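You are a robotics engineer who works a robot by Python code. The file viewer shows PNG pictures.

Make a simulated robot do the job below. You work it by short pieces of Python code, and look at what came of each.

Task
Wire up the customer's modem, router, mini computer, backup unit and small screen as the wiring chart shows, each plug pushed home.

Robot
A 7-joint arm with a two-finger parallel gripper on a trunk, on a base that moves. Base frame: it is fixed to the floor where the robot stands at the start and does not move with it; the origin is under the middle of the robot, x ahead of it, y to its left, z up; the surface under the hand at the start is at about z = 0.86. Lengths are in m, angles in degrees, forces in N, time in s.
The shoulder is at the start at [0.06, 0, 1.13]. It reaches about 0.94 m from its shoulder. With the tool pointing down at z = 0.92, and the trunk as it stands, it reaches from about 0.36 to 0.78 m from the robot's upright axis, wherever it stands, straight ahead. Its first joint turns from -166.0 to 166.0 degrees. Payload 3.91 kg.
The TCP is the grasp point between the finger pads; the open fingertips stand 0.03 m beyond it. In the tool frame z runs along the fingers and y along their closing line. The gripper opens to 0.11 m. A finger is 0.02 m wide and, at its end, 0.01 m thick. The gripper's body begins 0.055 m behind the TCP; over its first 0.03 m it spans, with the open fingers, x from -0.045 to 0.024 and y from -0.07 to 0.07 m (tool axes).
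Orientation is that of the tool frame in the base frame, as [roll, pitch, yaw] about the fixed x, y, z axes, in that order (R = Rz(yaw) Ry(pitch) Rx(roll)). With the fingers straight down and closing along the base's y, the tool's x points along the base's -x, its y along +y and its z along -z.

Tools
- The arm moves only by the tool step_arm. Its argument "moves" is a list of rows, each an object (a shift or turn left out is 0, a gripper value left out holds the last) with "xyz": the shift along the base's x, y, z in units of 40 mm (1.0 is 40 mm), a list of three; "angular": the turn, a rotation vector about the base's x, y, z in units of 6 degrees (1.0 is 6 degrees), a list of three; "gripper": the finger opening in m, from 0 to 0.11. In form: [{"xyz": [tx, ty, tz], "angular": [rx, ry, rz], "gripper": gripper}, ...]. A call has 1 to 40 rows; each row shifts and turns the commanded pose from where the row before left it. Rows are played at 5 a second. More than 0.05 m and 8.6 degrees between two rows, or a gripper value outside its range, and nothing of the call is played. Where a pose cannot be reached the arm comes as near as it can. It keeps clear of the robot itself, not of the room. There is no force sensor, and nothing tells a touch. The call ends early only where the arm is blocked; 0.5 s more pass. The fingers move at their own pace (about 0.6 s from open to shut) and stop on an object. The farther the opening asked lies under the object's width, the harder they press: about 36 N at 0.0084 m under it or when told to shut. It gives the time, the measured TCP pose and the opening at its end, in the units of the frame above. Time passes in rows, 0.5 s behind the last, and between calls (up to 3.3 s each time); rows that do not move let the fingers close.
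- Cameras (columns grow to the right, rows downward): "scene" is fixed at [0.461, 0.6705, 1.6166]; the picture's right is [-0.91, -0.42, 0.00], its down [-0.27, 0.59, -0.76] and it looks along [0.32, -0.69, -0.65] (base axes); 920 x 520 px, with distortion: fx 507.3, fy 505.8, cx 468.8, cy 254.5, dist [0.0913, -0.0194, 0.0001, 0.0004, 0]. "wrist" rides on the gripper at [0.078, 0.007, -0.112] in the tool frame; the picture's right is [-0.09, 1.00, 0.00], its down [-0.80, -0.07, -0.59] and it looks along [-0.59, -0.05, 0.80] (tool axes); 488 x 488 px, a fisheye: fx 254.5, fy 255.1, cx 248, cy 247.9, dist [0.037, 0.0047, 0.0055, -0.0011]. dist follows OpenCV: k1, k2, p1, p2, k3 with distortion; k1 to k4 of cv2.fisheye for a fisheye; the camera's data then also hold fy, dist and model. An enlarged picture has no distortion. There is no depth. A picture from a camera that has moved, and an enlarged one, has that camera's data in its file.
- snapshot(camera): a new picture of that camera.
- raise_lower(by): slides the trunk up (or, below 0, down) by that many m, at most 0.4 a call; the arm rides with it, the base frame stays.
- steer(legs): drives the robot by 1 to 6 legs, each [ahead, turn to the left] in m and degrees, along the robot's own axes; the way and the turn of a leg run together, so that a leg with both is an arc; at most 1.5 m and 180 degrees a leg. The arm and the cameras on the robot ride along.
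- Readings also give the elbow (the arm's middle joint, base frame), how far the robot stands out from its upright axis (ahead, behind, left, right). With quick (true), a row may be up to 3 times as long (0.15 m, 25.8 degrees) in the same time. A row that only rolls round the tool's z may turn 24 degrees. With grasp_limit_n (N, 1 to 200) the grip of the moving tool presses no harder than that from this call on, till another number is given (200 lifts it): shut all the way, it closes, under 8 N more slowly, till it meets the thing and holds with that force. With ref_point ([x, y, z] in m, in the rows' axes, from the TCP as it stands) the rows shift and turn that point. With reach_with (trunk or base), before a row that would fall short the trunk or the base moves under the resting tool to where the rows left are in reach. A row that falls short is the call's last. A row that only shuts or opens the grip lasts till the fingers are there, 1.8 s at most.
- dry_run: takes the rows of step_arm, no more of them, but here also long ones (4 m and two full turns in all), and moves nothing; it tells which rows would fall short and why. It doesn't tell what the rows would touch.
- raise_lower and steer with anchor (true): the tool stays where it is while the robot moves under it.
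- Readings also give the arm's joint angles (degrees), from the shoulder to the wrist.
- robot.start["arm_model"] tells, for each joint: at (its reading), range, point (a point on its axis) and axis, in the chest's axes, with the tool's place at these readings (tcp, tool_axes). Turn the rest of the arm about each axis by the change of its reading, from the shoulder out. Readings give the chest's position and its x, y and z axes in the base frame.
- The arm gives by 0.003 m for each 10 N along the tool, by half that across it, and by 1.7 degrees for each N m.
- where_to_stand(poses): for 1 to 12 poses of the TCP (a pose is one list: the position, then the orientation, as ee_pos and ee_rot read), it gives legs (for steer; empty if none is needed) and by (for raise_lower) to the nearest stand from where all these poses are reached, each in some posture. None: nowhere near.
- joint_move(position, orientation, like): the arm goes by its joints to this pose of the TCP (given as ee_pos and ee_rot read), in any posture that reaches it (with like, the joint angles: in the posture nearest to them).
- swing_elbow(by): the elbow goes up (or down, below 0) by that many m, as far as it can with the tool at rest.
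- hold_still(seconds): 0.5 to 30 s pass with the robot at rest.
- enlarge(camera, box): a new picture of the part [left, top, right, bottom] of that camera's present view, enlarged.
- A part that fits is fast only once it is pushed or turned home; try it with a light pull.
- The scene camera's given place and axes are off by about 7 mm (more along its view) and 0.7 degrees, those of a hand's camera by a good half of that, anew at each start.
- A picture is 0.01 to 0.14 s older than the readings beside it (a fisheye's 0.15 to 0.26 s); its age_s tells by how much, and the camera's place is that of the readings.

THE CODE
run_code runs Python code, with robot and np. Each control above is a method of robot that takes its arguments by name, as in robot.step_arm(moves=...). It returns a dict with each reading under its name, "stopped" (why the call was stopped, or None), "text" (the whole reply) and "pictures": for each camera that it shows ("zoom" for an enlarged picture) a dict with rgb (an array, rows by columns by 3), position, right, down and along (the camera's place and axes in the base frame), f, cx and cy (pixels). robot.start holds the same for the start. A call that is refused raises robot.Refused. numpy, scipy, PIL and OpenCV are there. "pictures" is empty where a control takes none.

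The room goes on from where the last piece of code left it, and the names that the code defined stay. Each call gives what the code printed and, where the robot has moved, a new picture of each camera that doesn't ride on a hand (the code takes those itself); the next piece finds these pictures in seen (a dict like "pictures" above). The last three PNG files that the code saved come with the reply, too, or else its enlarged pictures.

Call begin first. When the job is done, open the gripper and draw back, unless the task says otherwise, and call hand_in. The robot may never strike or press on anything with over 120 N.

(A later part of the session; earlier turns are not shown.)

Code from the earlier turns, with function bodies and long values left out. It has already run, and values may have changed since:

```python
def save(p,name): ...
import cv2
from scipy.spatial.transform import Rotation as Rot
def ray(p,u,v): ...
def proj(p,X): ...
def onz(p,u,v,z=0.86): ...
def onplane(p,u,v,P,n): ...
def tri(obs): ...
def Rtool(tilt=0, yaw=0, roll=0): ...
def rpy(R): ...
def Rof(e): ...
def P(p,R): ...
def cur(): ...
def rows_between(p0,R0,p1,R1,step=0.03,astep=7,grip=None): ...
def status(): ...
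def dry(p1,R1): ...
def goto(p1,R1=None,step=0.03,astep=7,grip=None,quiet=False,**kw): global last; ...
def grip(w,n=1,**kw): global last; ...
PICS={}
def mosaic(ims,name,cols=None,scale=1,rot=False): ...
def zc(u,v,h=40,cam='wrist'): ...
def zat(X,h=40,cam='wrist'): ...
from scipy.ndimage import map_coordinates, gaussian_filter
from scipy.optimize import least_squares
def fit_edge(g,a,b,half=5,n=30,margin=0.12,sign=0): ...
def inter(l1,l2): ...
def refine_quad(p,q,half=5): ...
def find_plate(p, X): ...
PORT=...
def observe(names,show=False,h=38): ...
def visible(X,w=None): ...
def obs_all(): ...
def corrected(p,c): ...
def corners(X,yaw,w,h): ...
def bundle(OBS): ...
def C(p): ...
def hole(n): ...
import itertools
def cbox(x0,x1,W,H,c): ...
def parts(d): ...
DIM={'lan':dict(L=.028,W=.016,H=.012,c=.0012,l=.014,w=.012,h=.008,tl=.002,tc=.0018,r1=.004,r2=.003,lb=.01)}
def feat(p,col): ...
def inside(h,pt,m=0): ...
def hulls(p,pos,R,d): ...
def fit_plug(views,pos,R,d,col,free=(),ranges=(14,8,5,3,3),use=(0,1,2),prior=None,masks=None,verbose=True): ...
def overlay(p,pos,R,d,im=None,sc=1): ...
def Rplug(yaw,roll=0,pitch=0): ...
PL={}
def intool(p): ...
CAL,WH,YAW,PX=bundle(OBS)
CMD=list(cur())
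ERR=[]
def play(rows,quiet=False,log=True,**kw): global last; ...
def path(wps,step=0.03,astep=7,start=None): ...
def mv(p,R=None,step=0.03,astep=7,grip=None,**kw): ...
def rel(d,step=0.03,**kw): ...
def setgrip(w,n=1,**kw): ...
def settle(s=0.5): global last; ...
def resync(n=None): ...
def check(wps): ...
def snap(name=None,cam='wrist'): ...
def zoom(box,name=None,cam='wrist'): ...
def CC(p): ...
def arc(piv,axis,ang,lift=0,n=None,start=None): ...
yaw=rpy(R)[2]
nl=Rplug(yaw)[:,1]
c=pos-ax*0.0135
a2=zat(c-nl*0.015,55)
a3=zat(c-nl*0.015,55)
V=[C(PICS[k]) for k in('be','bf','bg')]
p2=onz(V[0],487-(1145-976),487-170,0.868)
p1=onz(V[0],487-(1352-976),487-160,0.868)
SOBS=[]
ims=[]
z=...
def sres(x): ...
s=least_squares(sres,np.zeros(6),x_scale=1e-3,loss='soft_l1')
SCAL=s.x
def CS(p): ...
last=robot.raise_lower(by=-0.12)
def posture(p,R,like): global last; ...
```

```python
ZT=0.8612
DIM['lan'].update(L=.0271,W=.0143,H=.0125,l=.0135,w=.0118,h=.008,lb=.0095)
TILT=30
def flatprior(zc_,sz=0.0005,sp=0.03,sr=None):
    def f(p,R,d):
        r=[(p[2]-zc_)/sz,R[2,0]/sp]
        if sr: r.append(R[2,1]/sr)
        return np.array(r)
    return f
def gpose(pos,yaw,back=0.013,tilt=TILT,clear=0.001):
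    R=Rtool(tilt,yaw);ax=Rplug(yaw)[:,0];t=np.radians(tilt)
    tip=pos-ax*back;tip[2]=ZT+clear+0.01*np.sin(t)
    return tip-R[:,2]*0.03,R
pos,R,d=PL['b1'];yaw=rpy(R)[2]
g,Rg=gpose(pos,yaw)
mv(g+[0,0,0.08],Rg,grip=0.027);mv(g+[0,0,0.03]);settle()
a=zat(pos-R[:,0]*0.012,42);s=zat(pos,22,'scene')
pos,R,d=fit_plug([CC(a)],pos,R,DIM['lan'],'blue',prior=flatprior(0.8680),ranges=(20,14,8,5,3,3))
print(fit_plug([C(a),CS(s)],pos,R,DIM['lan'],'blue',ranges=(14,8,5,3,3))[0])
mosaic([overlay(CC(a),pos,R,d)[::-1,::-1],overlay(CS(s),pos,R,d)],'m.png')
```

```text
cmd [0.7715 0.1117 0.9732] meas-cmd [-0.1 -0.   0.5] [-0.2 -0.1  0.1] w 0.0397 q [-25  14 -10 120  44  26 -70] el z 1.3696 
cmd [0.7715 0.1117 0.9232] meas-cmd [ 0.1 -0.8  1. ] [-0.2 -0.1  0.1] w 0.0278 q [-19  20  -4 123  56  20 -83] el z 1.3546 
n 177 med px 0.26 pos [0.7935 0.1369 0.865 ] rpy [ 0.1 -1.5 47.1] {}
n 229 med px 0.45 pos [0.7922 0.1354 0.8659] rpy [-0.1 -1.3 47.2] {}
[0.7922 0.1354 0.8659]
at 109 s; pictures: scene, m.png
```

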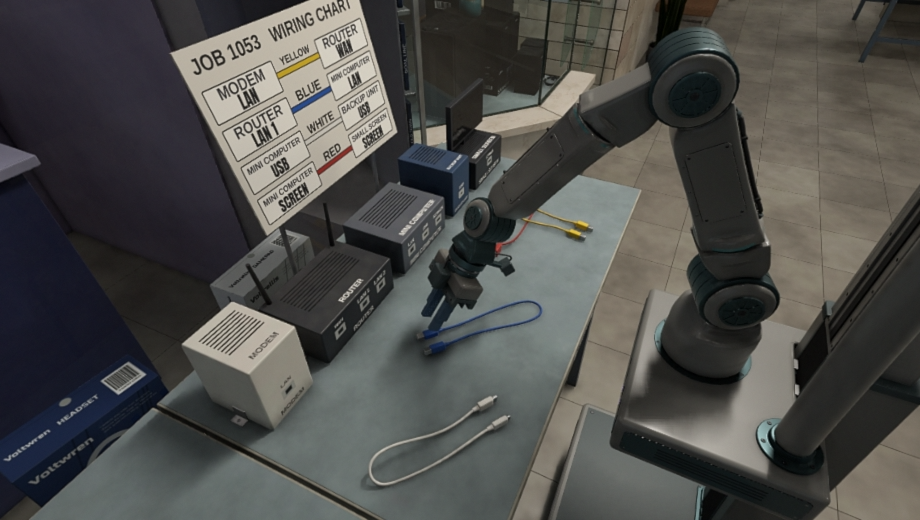

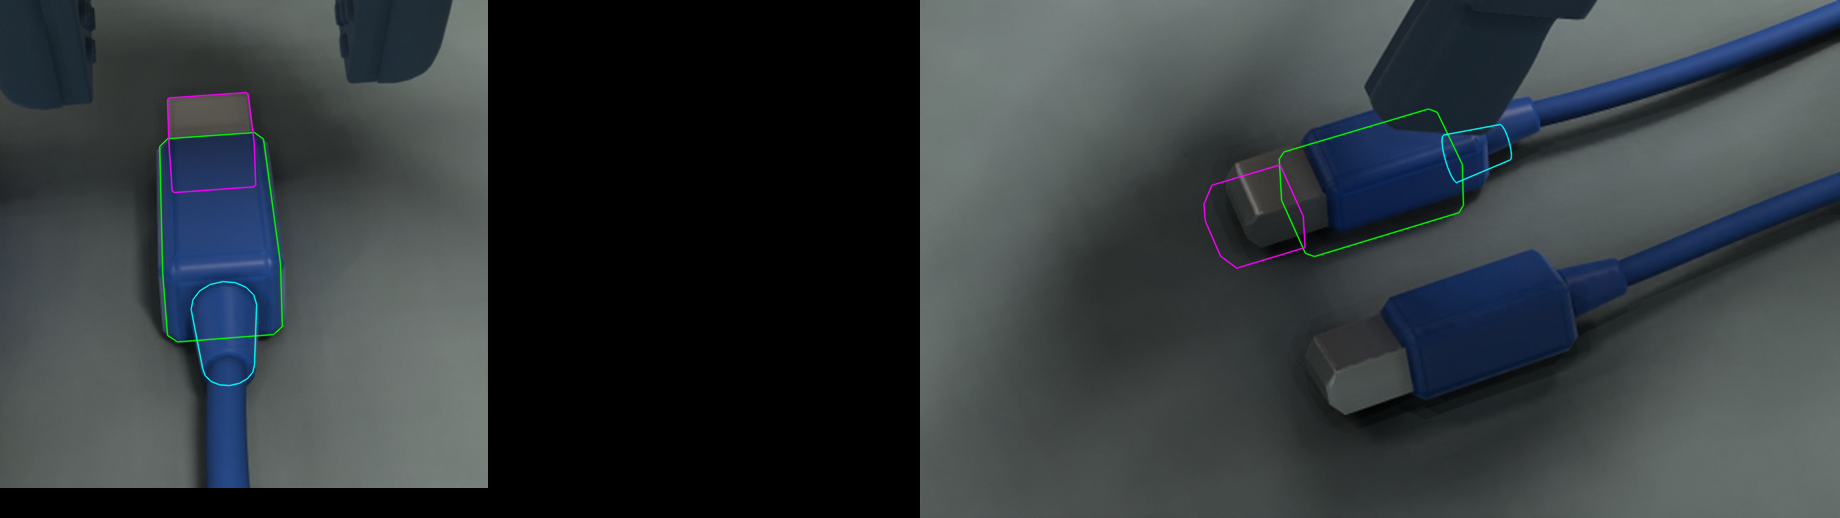

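```python
def pin(p,X):
    X=X-p['position'];z=X@p['along'];return np.stack([p['cx']+p['f']*(X@p['right'])/z,p['cy']+p['f']*(X@p['down'])/z],1)
def fit_plug(views,pos,R,d,col,free=(),ranges=(14,8,5,3,3),use=(0,1,2),prior=None,masks=None,verbose=True,vsig=None,ret_off=False):
    d=dict(d);pos=np.array(pos,float);F=[feat(p,col) for p in views];nv=len(views)
    vsig=np.array(vsig if vsig is not None else [1e-3]*nv,float)  # mm
    off=np.zeros((nv,3))
    for rg0 in ranges:
        M=[];Ps=parts(d)
        for vi,p in enumerate(views):
            rg=rg0
            Hs=hulls(p,pos+off[vi],R,d);Hh,Ww=p['rgb'].shape[:2];HP=[Hs[k][0][Hs[k][1]] for k in range(3)]
            camx=(p['position']-pos)@R[:,0]
            for k in use:
                uv,hv=Hs[k];cen=uv[hv].mean(0)
                for i,j in zip(hv,np.roll(hv,-1)):
                    ln=np.linalg.norm(uv[j]-uv[i]);n=int(ln/4+0.3)
                    if n<1: continue
                    if k==2 and abs(Ps[2][i,0]-Ps[2][j,0])<1e-6: continue
                    t=(uv[j]-uv[i])/ln;nr=np.array([t[1],-t[0]])
                    if nr@(uv[i]-cen)<0:nr=-nr
                    for f in (np.arange(n)+0.5)/n:
                        c=uv[i]+f*(uv[j]-uv[i])
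                        if not(rg<c[0]<Ww-rg-1 and rg<c[1]<Hh-rg-1):continue
                        if masks is not None and masks[vi] is not None and masks[vi][int(c[1]),int(c[0])]:continue
                        if k==0:
                            if inside(HP[2],c,3):continue
                            if camx>-0.005 and inside(HP[1],c,3):continue
                        elif inside(HP[0],c,4):continue
                        s=np.arange(-rg,rg+.01,.5);xy=c+s[:,None]*nr
                        g=np.gradient(map_coordinates(F[vi][1 if k==1 else 0],[xy[:,1],xy[:,0]],order=1))
                        g=np.abs(g) if k==1 else np.clip(-g,0,None)
                        gw=g*np.exp(-0.5*(s/(rg*1.0))**2);m=np.argmax(gw)
                        if g[m]<(0.005 if k==1 else 0.01) or m in(0,len(s)-1):continue
                        lo,hi=max(0,m-3),min(len(s),m+4);wt=np.clip(g[lo:hi]-.4*g[m],0,None)
                        M.append((vi,k,i,j,f,c+nr*(wt@s[lo:hi])/wt.sum(),nr,(1.0,1.0,0.5)[k]*(0.6 if p.get('cam')=='scene' else 1)))
        vi_=np.array([m[0] for m in M]);k_=np.array([m[1] for m in M]);i_=np.array([m[2] for m in M]);j_=np.array([m[3] for m in M]);f_=np.array([m[4] for m in M])[:,None]
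        T=np.array([m[5] for m in M]);N=np.array([m[6] for m in M]);Wt=np.array([m[7] for m in M])*0.4
        nf=len(free)
        def un(x):
            dd=dict(d)
            for a,k in enumerate(free):dd[k]=d[k]+x[6+a]*1e-3
            return pos+x[:3]*1e-3,Rot.from_rotvec(x[3:6]*0.02).as_matrix()@R,dd,off+x[6+nf:].reshape(nv,3)*1e-3*vsig[:,None]
        def eres(x):
            pp,RR,dd,oo=un(x);Ps=parts(dd);r=np.zeros(len(M))
            for vi,p in enumerate(views):
                for k in use:
                    m=(vi_==vi)&(k_==k)
                    if not m.any():continue
                    uv=pin(p,pp+oo[vi]+Ps[k]@RR.T);r[m]=(((uv[i_[m]]*(1-f_[m])+uv[j_[m]]*f_[m])-T[m])*N[m]).sum(1)
            return r
        x=np.zeros(6+nf+3*nv)
        for it in range(5):
            r=eres(x);sc=max(0.8,rg0/(2+it));w=Wt/np.sqrt(1+(r/sc)**2)
            def res(x):
                pp,RR,dd,oo=un(x);ex=[eres(x)*w,x[:6+nf]*0.1,(oo*1e3/vsig[:,None]).ravel()]
                if prior is not None: ex.append(prior(pp,RR,dd))
                return np.concatenate(ex)
            r0=res(x);J=np.stack([(res(x+1e-3*e)-r0)/1e-3 for e in np.eye(len(x))],1)
            x=x-np.linalg.lstsq(J,r0,rcond=None)[0]
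        r=eres(x);pos,R,d,off=un(x)
    if verbose: print('n',[int((vi_==v).sum()) for v in range(nv)],'med px',[round(float(np.median(np.abs(r[vi_==v]))),2) for v in range(nv) if (vi_==v).any()],'pos',pos,'rpy',np.round(rpy(R),1),{k:round(float(d[k]*1000),2) for k in free},np.round(off*1000,1).tolist() if vsig.max()>0.01 else '')
    fit_plug.off=off
    return pos,R,d
def finger_mask(p,cmd=None,gw=None,grow=4):
    P_,R_=cmd or p['cmd'];gw=p['gw'] if gw is None else gw
    m=np.zeros(p['rgb'].shape[:2],np.uint8)
    for sg in(-1,1):
        for (z0,z1,th,wx) in((0.003,0.03,0.0105,0.01),(-0.055,0.004,0.016,0.0115)):
            V=np.array([[x,sg*(gw/2+y),z] for x in(-wx,wx) for y in(0,th) for z in(z0,z1)])
            uv=pin(p,P_+V@R_.T);cv2.fillConvexPoly(m,cv2.convexHull(np.round(uv).astype(np.int32)),1)
    return cv2.dilate(m,np.ones((2*grow+1,2*grow+1),np.uint8))
V=[C(PICS[k]) for k in('be','bf','bg')]+[C(a),CS(s)]
mk=[finger_mask(CC(PICS['be'])),None,None,None,finger_mask(CS(s),grow=10)]
p0,R0,_=PL['b1']
pos,R,d=fit_plug(V,p0,Rplug(47.5),DIM['lan'],'blue',free=('L','W','H','c','l','w','h','tl','tc','r1','r2'),masks=mk,vsig=[.6,.6,.6,.6,.2],ranges=(10,8,5,4,3,3))
mosaic([overlay(p,pos+o,R,d)[:,:488] for p,o in zip(V,fit_plug.off)],'m.png',3)
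```

```text
n [131, 131, 144, 175, 118] med px [0.41, 0.37, 0.14, 0.22, 0.24] pos [0.7911 0.1329 0.8675] rpy [ 0.4  0.6 47.1] {'L': 27.47, 'W': 14.51, 'H': 12.92, 'c': 1.68, 'l': 13.42, 'w': 11.08, 'h': 9.08, 'tl': 2.62, 'tc': 2.77, 'r1': 4.27, 'r2': 3.01} [[-0.5, -0.8, -0.1], [0.4, 0.0, 0.1], [0.3, -0.4, 0.3], [-0.3, 0.6, 0.0], [0.0, 0.1, -0.0]]
at 109 s; pictures: m.png
```

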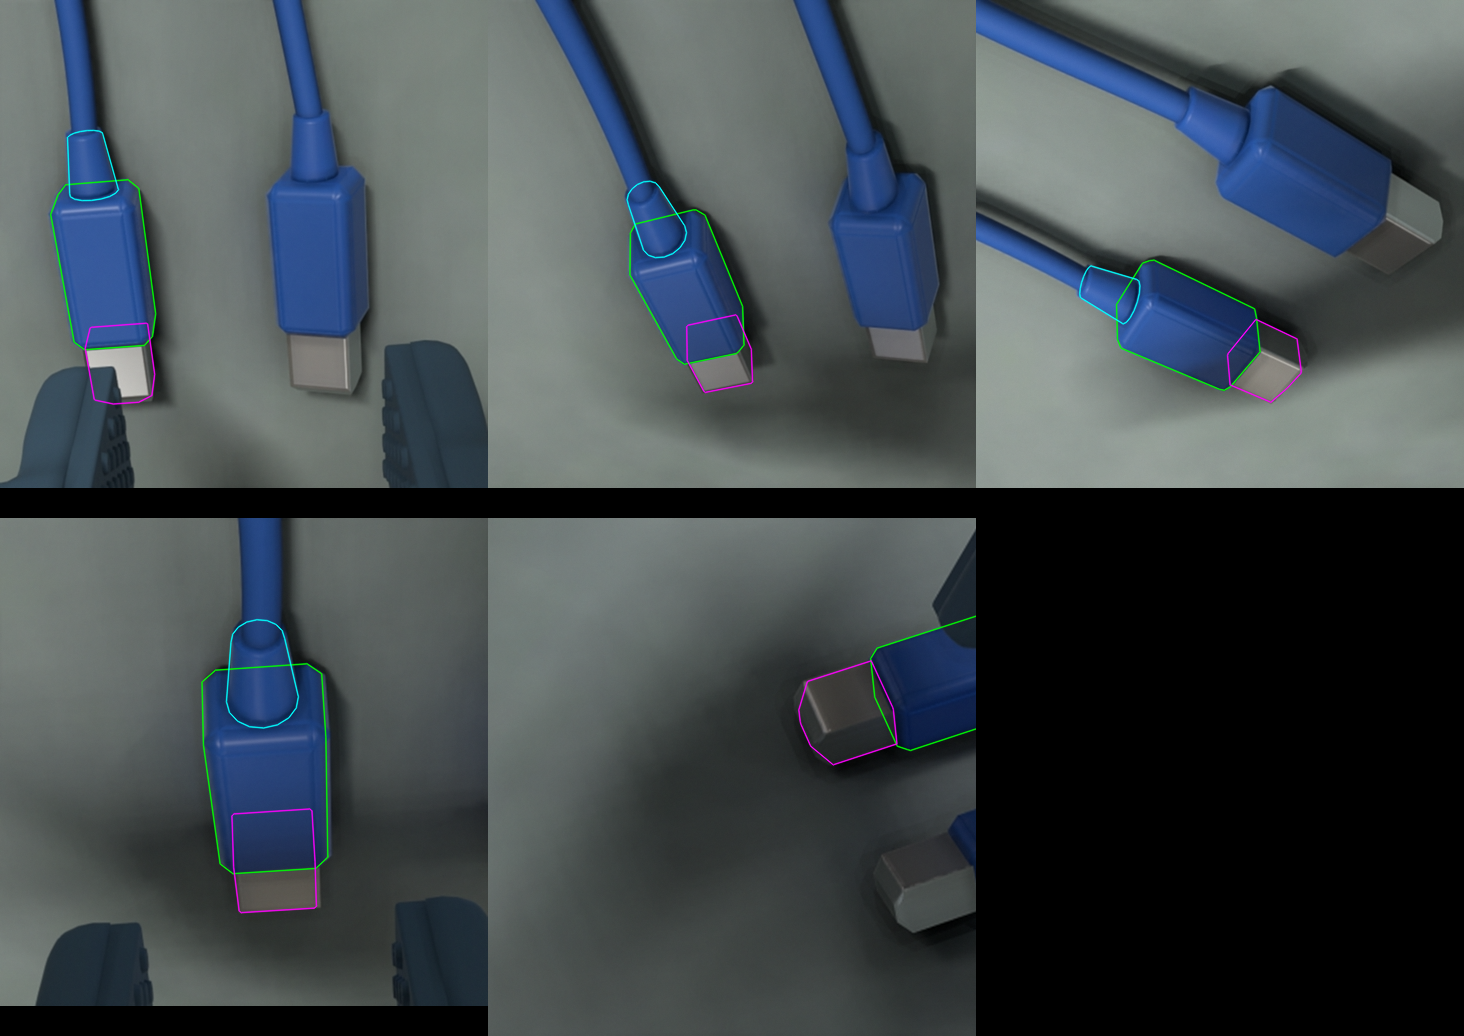

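```python
DIM['lan']=dict(d);DIM['lan'].update(w=.0116,h=.0082,tl=.0022,tc=.0015)
ZT=0.861
pos,R,d=fit_plug([CC(a)],pos,R,DIM['lan'],'blue',prior=flatprior(0.8675,0.0003),ranges=(20,14,8,5,3,3))
yaw=rpy(R)[2];g,Rg=gpose(pos,yaw)
mv(g+[0,0,0.012],Rg);mv(g,step=0.006)
settle();a0=zat(pos-R[:,0]*0.012,42)
setgrip(0,grasp_limit_n=40,log=False);settle()
a1=zat(pos-R[:,0]*0.012,42);s1=zat(pos,22,'scene')
rel([0,0,0.04],step=0.015);settle()
a2=zat(pos-R[:,0]*0.012+[0,0,0.04],42);s2=zat(pos+[0,0,0.04],22,'scene')
mosaic([a0,a1,a2],'m.png',rot=True);mosaic([s1,s2],'s.png')
```

```text
n [179] med px [0.39] pos [0.7914 0.1345 0.8674] rpy [ 0.6 -0.1 47.3] {} 
cmd [0.7724 0.1139 0.905 ] meas-cmd [-0.9 -0.9  0.7] [-0.2 -0.1  0. ] w 0.0278 q [-16  22   0 124  61  17 -88] el z 1.3466 
cmd [0.7724 0.1139 0.893 ] meas-cmd [-1.3  0.3 -0.2] [-0.2 -0.1  0. ] w 0.0278 q [-14  23   3 124  65  15 -92] el z 1.3433 
cmd [0.7724 0.1139 0.893 ] meas-cmd [-1.3  0.2  0. ] [-0.2 -0.1  0. ] w 0.0136 q [-14  23   3 124  65  15 -92] el z 1.3433 
cmd [0.7724 0.1139 0.933 ] meas-cmd [-0.4  1.3 -1.9] [-0.2 -0.1 -0.2] w 0.0136 q [-20  19  -5 122  53  21 -79] el z 1.3582
at 113 s; pictures: scene, m.png, s.png
```

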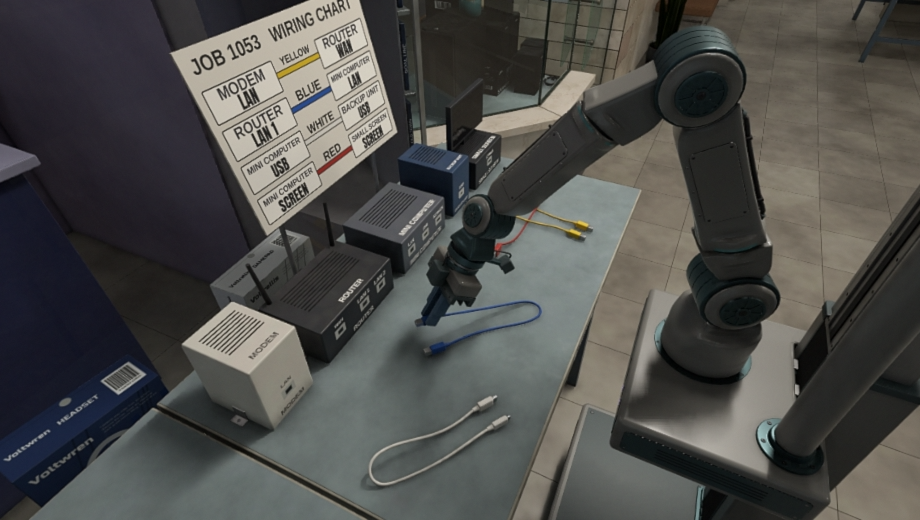

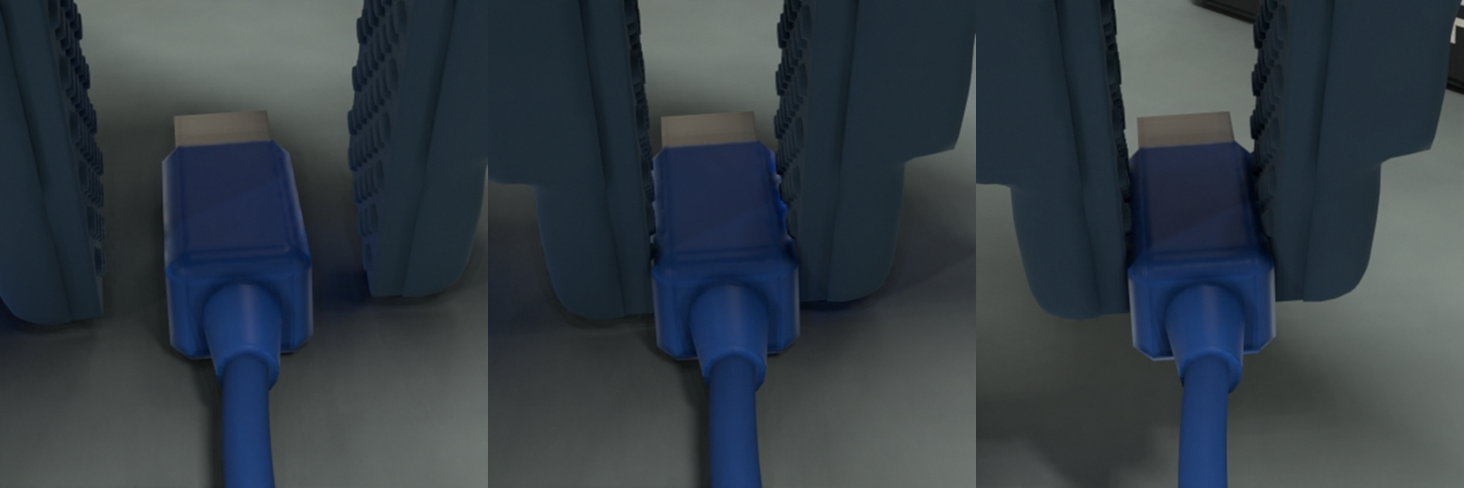

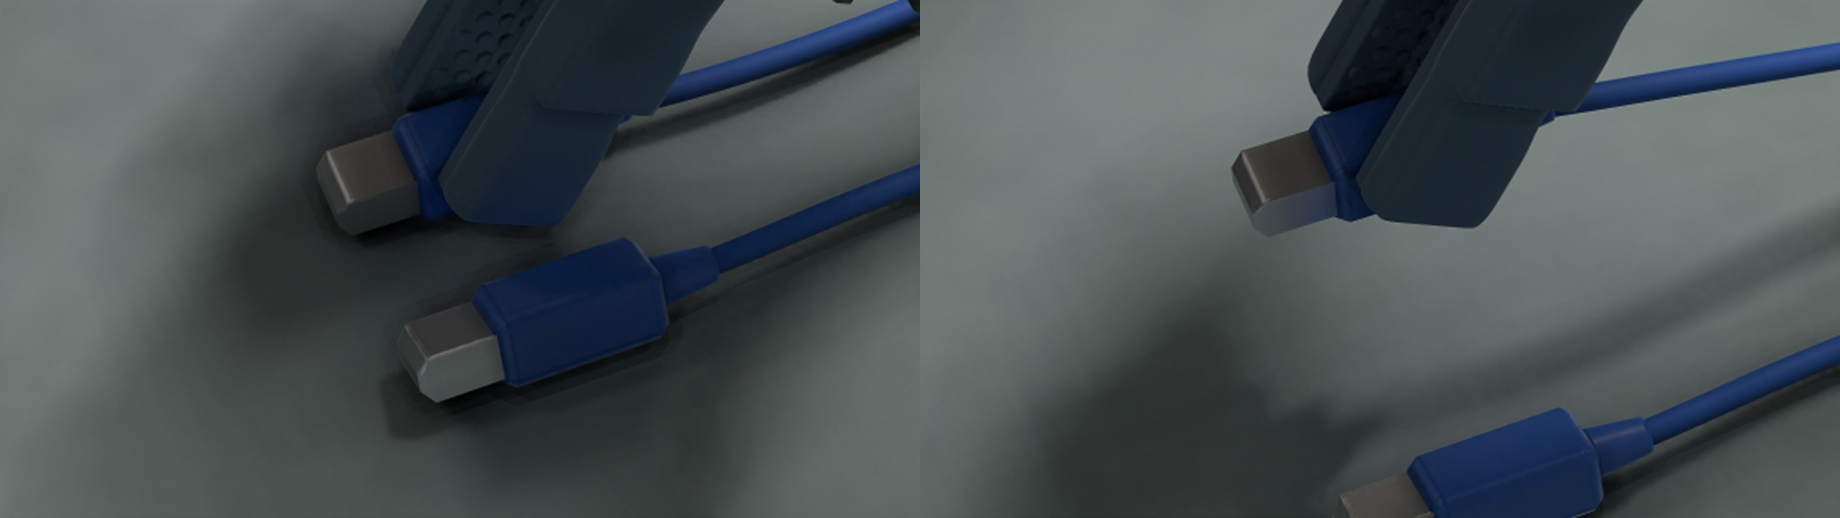

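```python
def parts(d):
    body=cbox(-d['L'],0,d['W'],d['H'],d['c'])
    t=[];e=0.0002
    for x,ww,hh in((0,d['w'],d['h']),(d['l']-d['tl'],d['w'],d['h']),(d['l'],d['w']-2*d.get('tw',0.0002),d['h']-2*d['tc'])):
        for a,b in itertools.product((-1,1),repeat=2):
            t.append([x,a*ww/2,b*(hh/2-e)]);t.append([x,a*(ww/2-e),b*hh/2])
    an=np.linspace(0,2*np.pi,16,endpoint=False)
    boot=np.array([[x,r*np.cos(a),r*np.sin(a)] for x,r in((-d['L'],d['r1']),(-d['L']-d['lb'],d['r2'])) for a in an])
    return [body,np.array(t),boot]
DIM['lan'].update(tc=.0022,tl=.0022)
HOLE={'mo':(13,9),'rW':(13,9),'rL1':(13,9),'rL2':(13,9),'pcL':(13,9),'pcU':(13.1,5.6),'pcS':(15.1,5.6),'sc':(15.1,5.6),'bk':(9.45,3.5)}
PYAW=np.radians(-1.42);RP=Rplug(-1.42)
def camR(p): return np.array([p['right'],p['down'],p['along']]).T
HAND={}
def set_hand(view,pos,R,d,col):
    Rc=camR(view);HAND.update(p=Rc.T@(pos-view['position']),R=Rc.T@R,d=d,col=col)
def hand_in_view(view):
    Rc=camR(view);return view['position']+Rc@HAND['p'],Rc@HAND['R']
def cmdview(cmd=None):
    return CC({'cmd':cmd or CMD})
def tool_for(pos,R):
    p_,R_=hand_in_view(cmdview((np.zeros(3),np.eye(3))))
    Rt=R@R_.T;return pos-Rt@p_,Rt
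def hand_mask(z,held=True):
    v=CC(z);m=finger_mask(v,grow=7)
    P_,R_=z['cmd'];V=np.array([[x,y,zz] for x in(-0.045,0.026) for y in(-0.072,0.072) for zz in(-0.052,-0.06)])
    cv2.fillConvexPoly(m,cv2.convexHull(np.round(pin(v,P_+V@R_.T)).astype(np.int32)),1)
    if held:
        m2=np.zeros_like(m)
        for uv,hv in hulls(v,*hand_in_view(v),HAND['d']): cv2.fillConvexPoly(m2,np.round(uv[hv]).astype(np.int32),1)
        m|=cv2.dilate(m2,np.ones((11,11),np.uint8))
    return m
def plate_pts(v,n,mask,rg,g):
    out=[];hw,hh=HOLE[n]
    for (w_,h_,sg) in((WH[0],WH[1],1 if n=='mo' else -1),(hw/1000,hh/1000,1)):
        Q=corners(PORT[n],PYAW,w_,h_);uv=pin(v,Q);cen=uv.mean(0)
        for i in range(4):
            j=(i+1)%4;ln=np.linalg.norm(uv[j]-uv[i]);t=(uv[j]-uv[i])/ln;nr=np.array([t[1],-t[0]])
            if nr@(uv[i]-cen)<0:nr=-nr
            for f in np.linspace(0.08,0.92,max(3,int(ln/6))):
                X=Q[i]+f*(Q[j]-Q[i]);c=pin(v,X[None])[0]
                if not(rg<c[0]<g.shape[1]-rg-1 and rg<c[1]<g.shape[0]-rg-1):continue
                if mask is not None and mask[int(c[1]),int(c[0])]:continue
                s=np.arange(-rg,rg+.01,.25);xy=c+s[:,None]*nr
                gr=np.clip(sg*np.gradient(map_coordinates(g,[xy[:,1],xy[:,0]],order=1)),0,None);m=np.argmax(gr)
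                if gr[m]<(0.35 if n=='mo' and w_>0.02 else 2.0) or m in(0,len(s)-1):continue
                lo,hi=max(0,m-6),min(len(s),m+7);wt=np.clip(gr[lo:hi]-.3*gr[m],0,None)
                out.append((X,c+nr*(wt@s[lo:hi])/wt.sum(),nr))
    return out
def register(names,held=True,verbose=True):
    zs=[zat(PORT[n],38) for n in names];G=[gaussian_filter(z['rgb'].astype(float).mean(2),0.8) for z in zs]
    Ms=[hand_mask(z,held) for z in zs];dt=np.zeros(3)
    for rg in(16,10,5,3):
        vs=[C(z) for z in zs]
        for v in vs:v['position']=v['position']+dt
        E=[plate_pts(v,n,m,rg,g) for v,n,m,g in zip(vs,names,Ms,G)]
        def res(x):
            return np.concatenate([((pin(v,np.array([e[0] for e in Ei])-x*1e-3)-np.array([e[1] for e in Ei]))*np.array([e[2] for e in Ei])).sum(1) for v,Ei in zip(vs,E) if Ei]+[(dt*1e3+x)*0.5])
        s=least_squares(res,np.zeros(3),loss='cauchy',f_scale=max(0.7,rg/4));dt=dt+s.x*1e-3
    vs=[C(z) for z in zs]
    for v in vs:v['position']=v['position']+dt
    if verbose: print('reg n',[len(e) for e in E],'med px',round(float(np.median(np.abs(s.fun))),2),'dt',np.round(dt*1e3,2),'vs cmd',np.round((vs[0]['position']-cmdview()['position'])*1e3,2))
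    return vs
def port_err(pos,R,n,d):
    tip=pos+R[:,0]*d['l'];e=RP.T@(tip-PORT[n]);a=rpy(RP.T@R);return e,a
def draw_port(im,v,n):
    for w_,h_ in((WH[0],WH[1]),(HOLE[n][0]/1e3,HOLE[n][1]/1e3)):
        cv2.polylines(im,[np.round(pin(v,corners(PORT[n],PYAW,w_,h_))*16).astype(np.int32)],True,(255,128,0),1,cv2.LINE_AA,4)
    return im
v=CC(a0)
pos,R,d=fit_plug([v],pos,R,DIM['lan'],'blue',prior=flatprior(0.8675,0.0002,0.004,0.004),ranges=(8,5,3,3))
set_hand(v,pos,R,d,'blue')
v=CC(a2);print(hand_in_view(v)[0])
pp,RR,_=fit_plug([v,CS(s2)],*hand_in_view(v),d,'blue',masks=[finger_mask(v,grow=2),finger_mask(CS(s2),grow=8)],vsig=[.6,.1],ranges=(6,4,3))
def pre(n,gap,dy=0,dz=0): return tool_for(PORT[n]+RP@np.array([-gap-HAND['d']['l'],dy,dz]),RP)
p1,R1=pre('pcL',0.05,0,0.005);p2,R2=pre('pcL',0.012)
check([(p1,R1),(p2,R2)]);print(p2,rpy(R2))
mv(p1,R1,step=0.02,astep=5);mv(p2,R2,step=0.012);settle()
vs=register(['pcL','pcU','rL2'])
pos,R=hand_in_view(vs[0]);e,an=port_err(pos,R,'pcL',d);print('tip err mm',np.round(e*1e3,2),'ang',np.round(an,2))
s=CS(zat(PORT['pcL']-[0.015,0,0],22,'scene'))
mosaic([draw_port(overlay(vs[0],pos,R,d),vs[0],'pcL')[::-1,::-1],draw_port(overlay(s,pos,R,d),s,'pcL')],'m.png')
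```

```text
n [180] med px [0.76] pos [0.7923 0.1352 0.8674] rpy [ 0.  -0.1 47.4] {} 
[0.7923 0.1352 0.9074]
n [92, 37] med px [0.21, 0.78] pos [0.7927 0.1351 0.9074] rpy [ 0.1 -0.4 47. ] {} [[-0.3, 0.2, -0.3], [0.0, -0.0, 0.0]]
every row is in reach
[ 0.8535 -0.0356  0.9345] [-179.9745   29.9174  178.4494]
cmd [ 0.8155 -0.0347  0.9395] meas-cmd [0.6 0.6 0.6] [ 0.4 -0.1  0.4] w 0.0136 q [-37  21 -36 123  42  13 -32] el z 1.355 
cmd [ 0.8535 -0.0356  0.9345] meas-cmd [ 0.2 -0.2  0.7] [0.  0.  0.3] w 0.0136 q [-35  26 -36 116  46  17 -35] el z 1.3364 
reg n [60, 159, 136] med px 0.27 dt [0.98 0.83 0.49] vs cmd [-0.83 -1.12 -0.51]
tip err mm [-12.68  -0.22  -0.33] ang [ 0.13 -0.07  0.25]
at 117 s; pictures: scene, m.png
```

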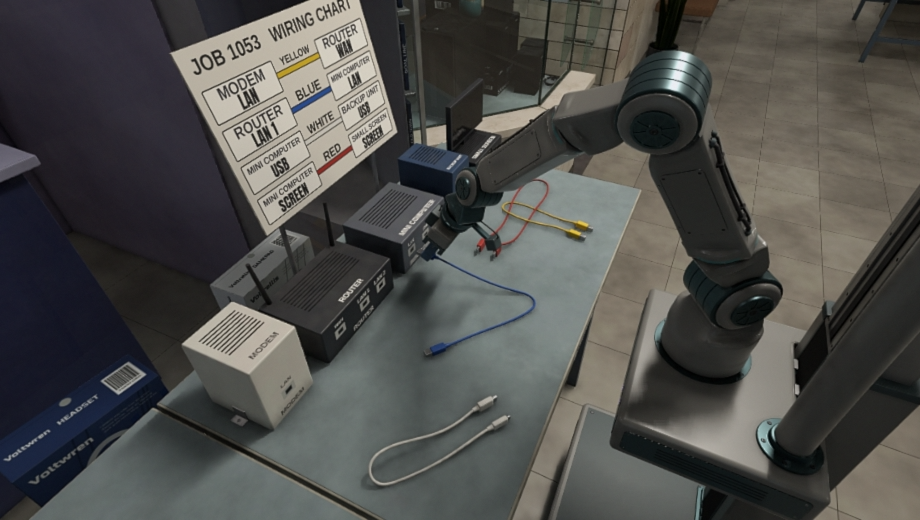

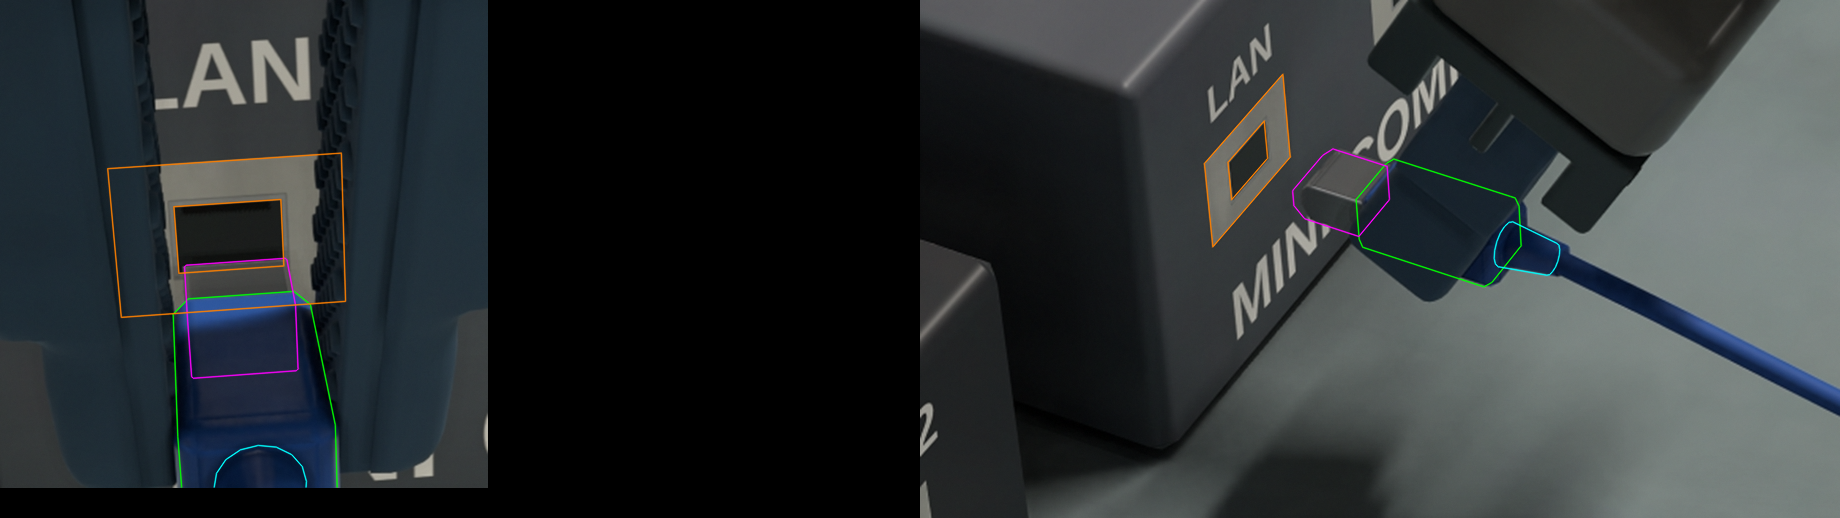

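```python
def scene_mask(s):
    s=dict(s);m=np.zeros(s['rgb'].shape[:2],np.uint8);P_,R_=s['cmd'];gw=s['gw']
    # only the finger nearer to the camera, and the body
    sg=np.sign((s['position']-P_)@R_[:,1])
    for (z0,z1,th,wx) in((0.003,0.03,0.0105,0.01),(-0.055,0.004,0.016,0.0115)):
        V=np.array([[x,sg*(gw/2+y),z] for x in(-wx,wx) for y in(0,th) for z in(z0,z1)])
        cv2.fillConvexPoly(m,cv2.convexHull(np.round(pin(s,P_+V@R_.T)).astype(np.int32)),1)
    V=np.array([[x,y,zz] for x in(-0.024,0.024) for y in(-0.072,0.072) for zz in(-0.055,-0.12)])
    cv2.fillConvexPoly(m,cv2.convexHull(np.round(pin(s,P_+V@R_.T)).astype(np.int32)),1)
    return cv2.dilate(m,np.ones((11,11),np.uint8))
def like(v,z):
    q=dict(z)
    for k in('position','right','down','along'):q[k]=v[k]
    return q
def measure(n,names,refit=False,scene=True,show=True,free=(),rs=0.006):
    vs=register(names);pos,R=hand_in_view(vs[0]);d=HAND['d']
    v=like(vs[0],zat(pos-R[:,0]*0.006,38));s=CS(zat(pos,20,'scene'))
    if refit:
        R0=R.copy();p0=pos.copy()
        pr=lambda p,R,d:np.r_[Rot.from_matrix(R@R0.T).as_rotvec()/rs,(p-p0)/0.002]
        pos,R,d=fit_plug([v,s] if scene else [v],pos,R,d,HAND['col'],free=free,masks=[finger_mask(CC(v),grow=1),scene_mask(s)],vsig=[.02,.1][:2 if scene else 1],ranges=(8,6,4,3,3),prior=pr)
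        print('refit shift mm',np.round(RP.T@(pos-p0)*1e3,2))
        set_hand(v,pos,R,d,HAND['col'])
    e,an=port_err(pos,R,n,d);print('tip err mm',np.round(e*1e3,2),'ang',np.round(an,2))
    if show:
        sc=lambda im:im[:488,216:704]
        mosaic([v['rgb'][::-1,::-1],sc(s['rgb']),draw_port(overlay(v,pos,R,d),v,n)[::-1,::-1],sc(draw_port(overlay(s,pos,R,d),s,n))],'m.png',2,scale=1.25)
    return e,an,pos,R
def correct(n,pos,R,gap,rot=True,dy=0,dz=0,**kw):
    d=HAND['d'];tip=pos+R[:,0]*d['l'];want=PORT[n]+RP@np.array([-gap,dy,dz])
    Q=RP@R.T if rot else np.eye(3)
    return mv(want+Q@(CMD[0]-tip),Q@CMD[1],step=0.005,**kw)
e,an,pos,R=measure('pcL',['pcL','pcU','rL2'],refit=True)
correct('pcL',pos,R,0.002);settle()
e,an,pos,R=measure('pcL',['pcL','pcU','rL2'])
```

```text
reg n [60, 159, 136] med px 0.27 dt [0.98 0.82 0.49] vs cmd [-0.83 -1.12 -0.51]
n [106, 45] med px [0.15, 1.88] pos [ 0.8809 -0.0368  0.9089] rpy [ 0.2  0.2 -1.2] {} [[0.0, 0.0, 0.0], [-0.0, -0.0, -0.0]]
refit shift mm [-0.96  0.06  0.44]
tip err mm [-13.64  -0.17   0.04] ang [0.15 0.21 0.21]
cmd [ 0.8651 -0.0355  0.9343] meas-cmd [ 0.9 -1.2  0.2] [-0.2  0.  -0. ] w 0.0136 q [-35  28 -37 114  46  18 -33] el z 1.3315 
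reg n [45, 161, 138] med px 0.29 dt [ 0.75  0.46 -0.06] vs cmd [ 0.34 -0.58 -0.57]
tip err mm [-1.02 -0.89 -0.33] ang [-0.34  0.1  -0.34]
at 119 s; pictures: scene, m.png
```

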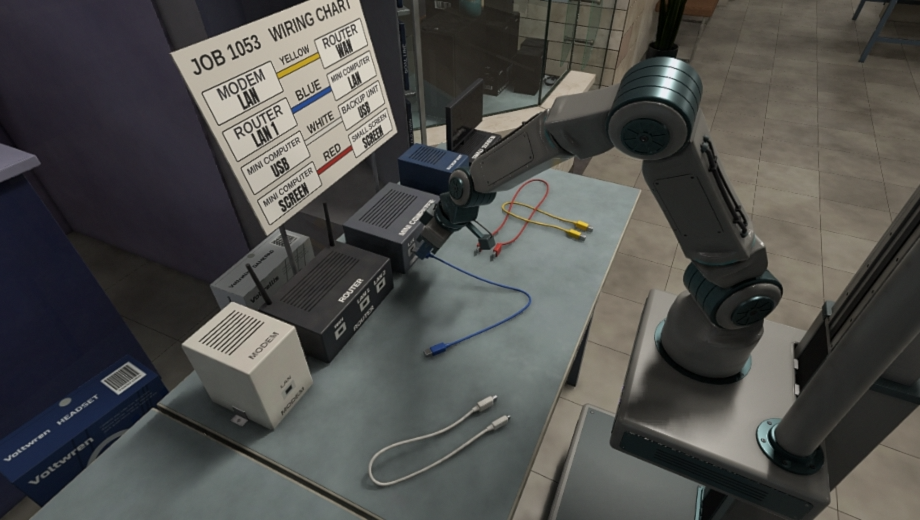

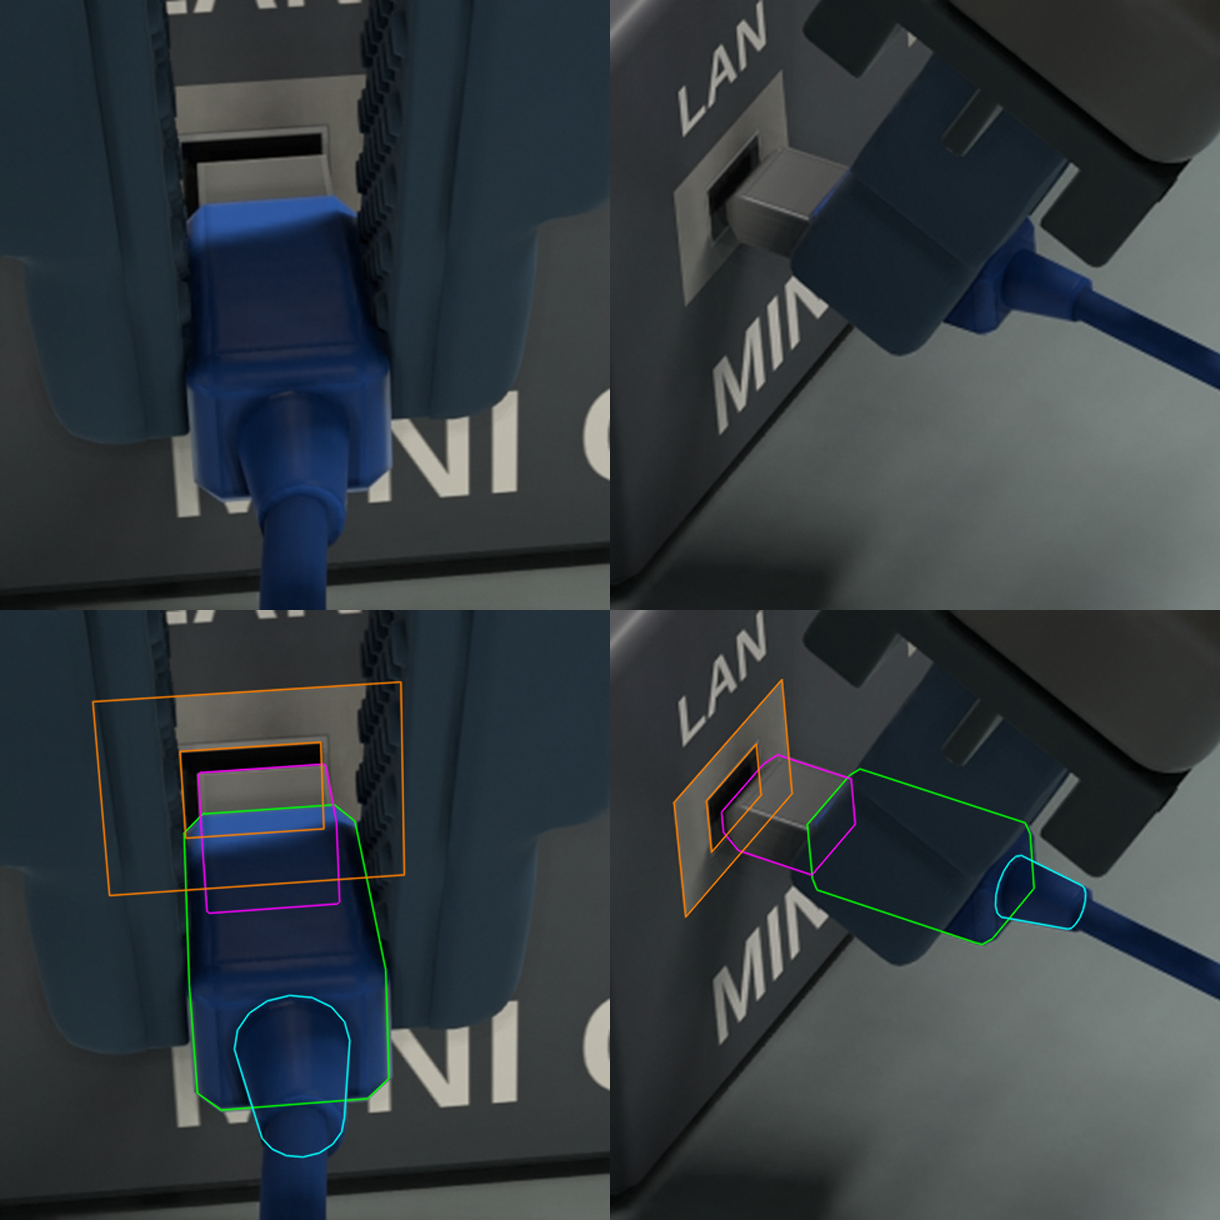

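```python
N=['pcL','pcU','rL2']
for k in range(4):
    if abs(e[1])<0.00025 and abs(e[2])<0.0003: break
    correct('pcL',pos,R,0.001,rot=False);settle()
    e,an,pos,R=measure('pcL',N,show=False)
rel(RP[:,0]*0.005,step=0.0015,log=False);settle()
e,an,pos,R=measure('pcL',N)
```

```text
cmd [ 0.8651 -0.0346  0.9346] meas-cmd [ 0.4 -1.1  0.8] [-0.2  0.  -0. ] w 0.0136 q [-35  28 -37 114  45  18 -33] el z 1.3315 
reg n [45, 160, 139] med px 0.22 dt [ 0.14 -0.31 -0.33] vs cmd [-0.21 -0.25  0.02]
tip err mm [-1.53  0.1   0.68] ang [-0.36  0.07 -0.4 ]
cmd [ 0.8656 -0.0347  0.9339] meas-cmd [ 0.7  0.2 -0.5] [-0.2  0.  -0. ] w 0.0136 q [-35  28 -37 114  46  17 -33] el z 1.3305 
reg n [49, 161, 139] med px 0.26 dt [ 0.88  0.78 -0.27] vs cmd [-0.6   0.16 -0.43]
tip err mm [-1.46  0.31 -0.59] ang [-0.36  0.12 -0.43]
cmd [ 0.8661 -0.0351  0.9345] meas-cmd [-1.2  0.1  0.4] [-0.2  0.  -0. ] w 0.0136 q [-35  28 -37 113  45  18 -33] el z 1.3305 
reg n [43, 161, 140] med px 0.32 dt [ 1.69  0.11 -0.18] vs cmd [-0.44 -0.78 -0.03]
tip err mm [-0.83 -0.62  0.36] ang [-0.32  0.13 -0.34]
cmd [ 0.8659 -0.0344  0.9342] meas-cmd [ 0.1 -0.5 -2. ] [-0.2  0.  -0. ] w 0.0136 q [-35  28 -37 114  45  17 -33] el z 1.3305 
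reg n [47, 161, 140] med px 0.64 dt [ 0.57 -0.38  0.15] vs cmd [-0.51 -0.39 -0.34]
tip err mm [-1.07  0.11 -0.26] ang [-0.3   0.11 -0.44]
cmd [ 0.8709 -0.0346  0.9342] meas-cmd [-0.8 -0.3  0.1] [-0.2  0.1 -0.1] w 0.0136 q [-35  29 -37 113  45  18 -33] el z 1.3278 
reg n [28, 163, 141] med px 0.35 dt [-0.17  0.01 -1.01] vs cmd [-1.25 -0.18 -0.1 ]
tip err mm [ 3.15  0.28 -0.12] ang [-0.31  0.15 -0.45]
at 124 s; pictures: scene, m.png
```

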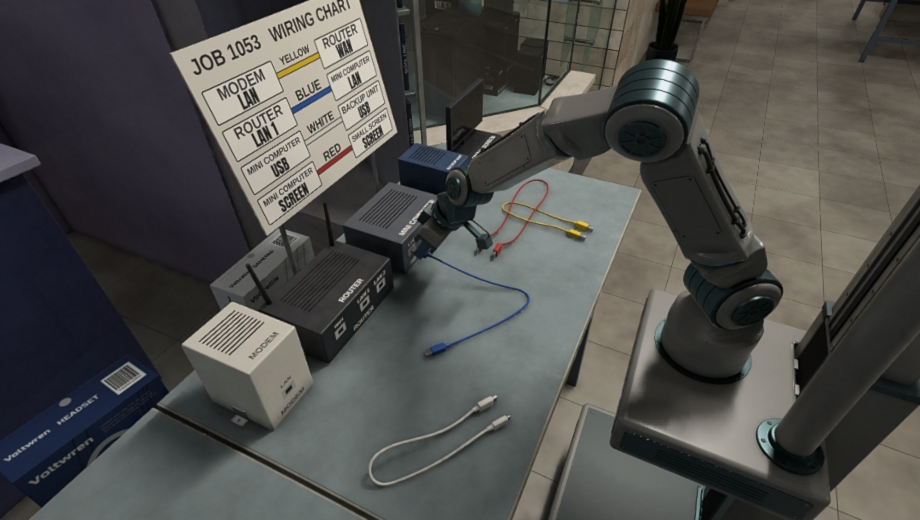

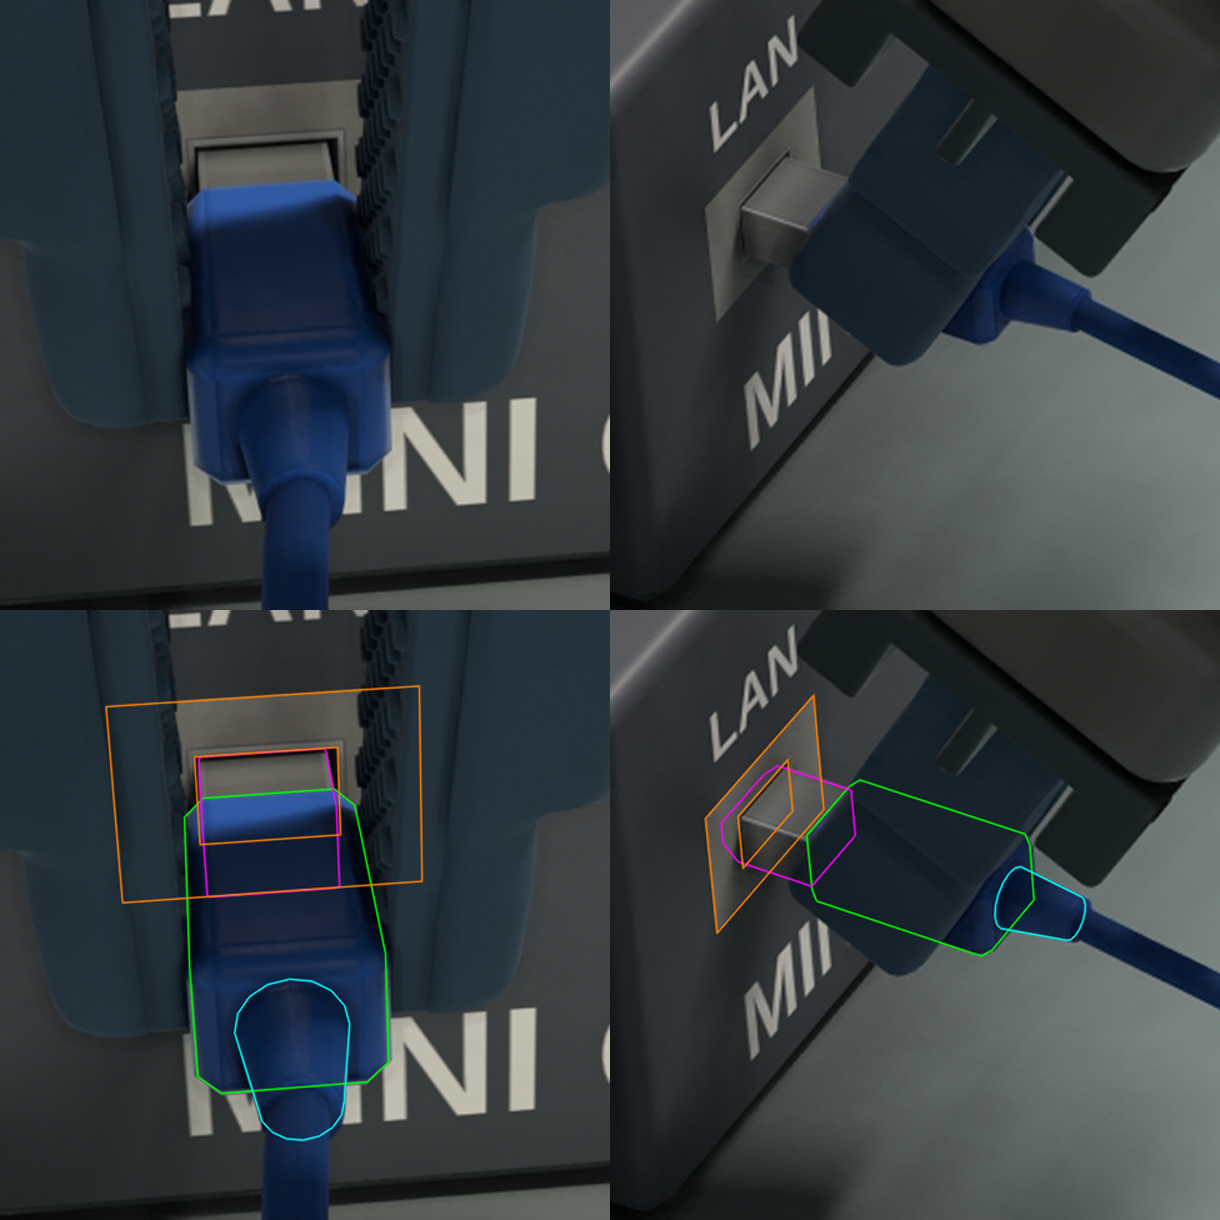

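```python
for st in (0.005,0.003,0.002,0.0015):
    rel(RP[:,0]*st,step=0.0015,log=False);settle()
    e,an,pos,R=measure('pcL',N)
```

```text
cmd [ 0.8759 -0.0347  0.9342] meas-cmd [-1.5 -0.2  0.4] [-0.3  0.3 -0.2] w 0.0136 q [-35  30 -37 112  45  19 -32] el z 1.3242 
reg n [26, 166, 143] med px 0.21 dt [ 1.21 -1.3   0.23] vs cmd [-1.77 -0.27  0.64]
tip err mm [ 7.21  0.11 -0.18] ang [-0.36  0.43 -0.45]
cmd [ 0.8789 -0.0348  0.9342] meas-cmd [-3.7  0.1  0.8] [-0.3  0.4 -0.4] w 0.0136 q [-35  30 -38 111  45  19 -32] el z 1.3219 
reg n [26, 167, 143] med px 0.38 dt [ 0.45 -0.33 -0.2 ] vs cmd [-3.54  0.28  0.92]
tip err mm [ 8.31  0.21 -0.11] ang [-0.38  0.5  -0.58]
cmd [ 0.8809 -0.0348  0.9342] meas-cmd [-4.2 -1.3 -0.1] [-0.2  0.6 -0.1] w 0.0136 q [-35  30 -38 111  45  20 -32] el z 1.3246 
reg n [24, 167, 140] med px 0.2 dt [0.63 0.53 0.62] vs cmd [-4.15 -0.21  1.64]
tip err mm [ 9.32  0.12 -0.18] ang [-0.34  0.78 -0.46]
cmd [ 0.8824 -0.0349  0.9342] meas-cmd [-5.4 -1.2 -0.1] [-0.2  0.7 -0.3] w 0.0136 q [-35  30 -38 111  45  20 -32] el z 1.3231 
reg n [23, 168, 142] med px 0.2 dt [0.68 0.55 0.64] vs cmd [-5.21 -0.25  1.86]
tip err mm [ 9.65  0.14 -0.18] ang [-0.33  0.86 -0.44]
at 129 s; pictures: scene, m.png
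```

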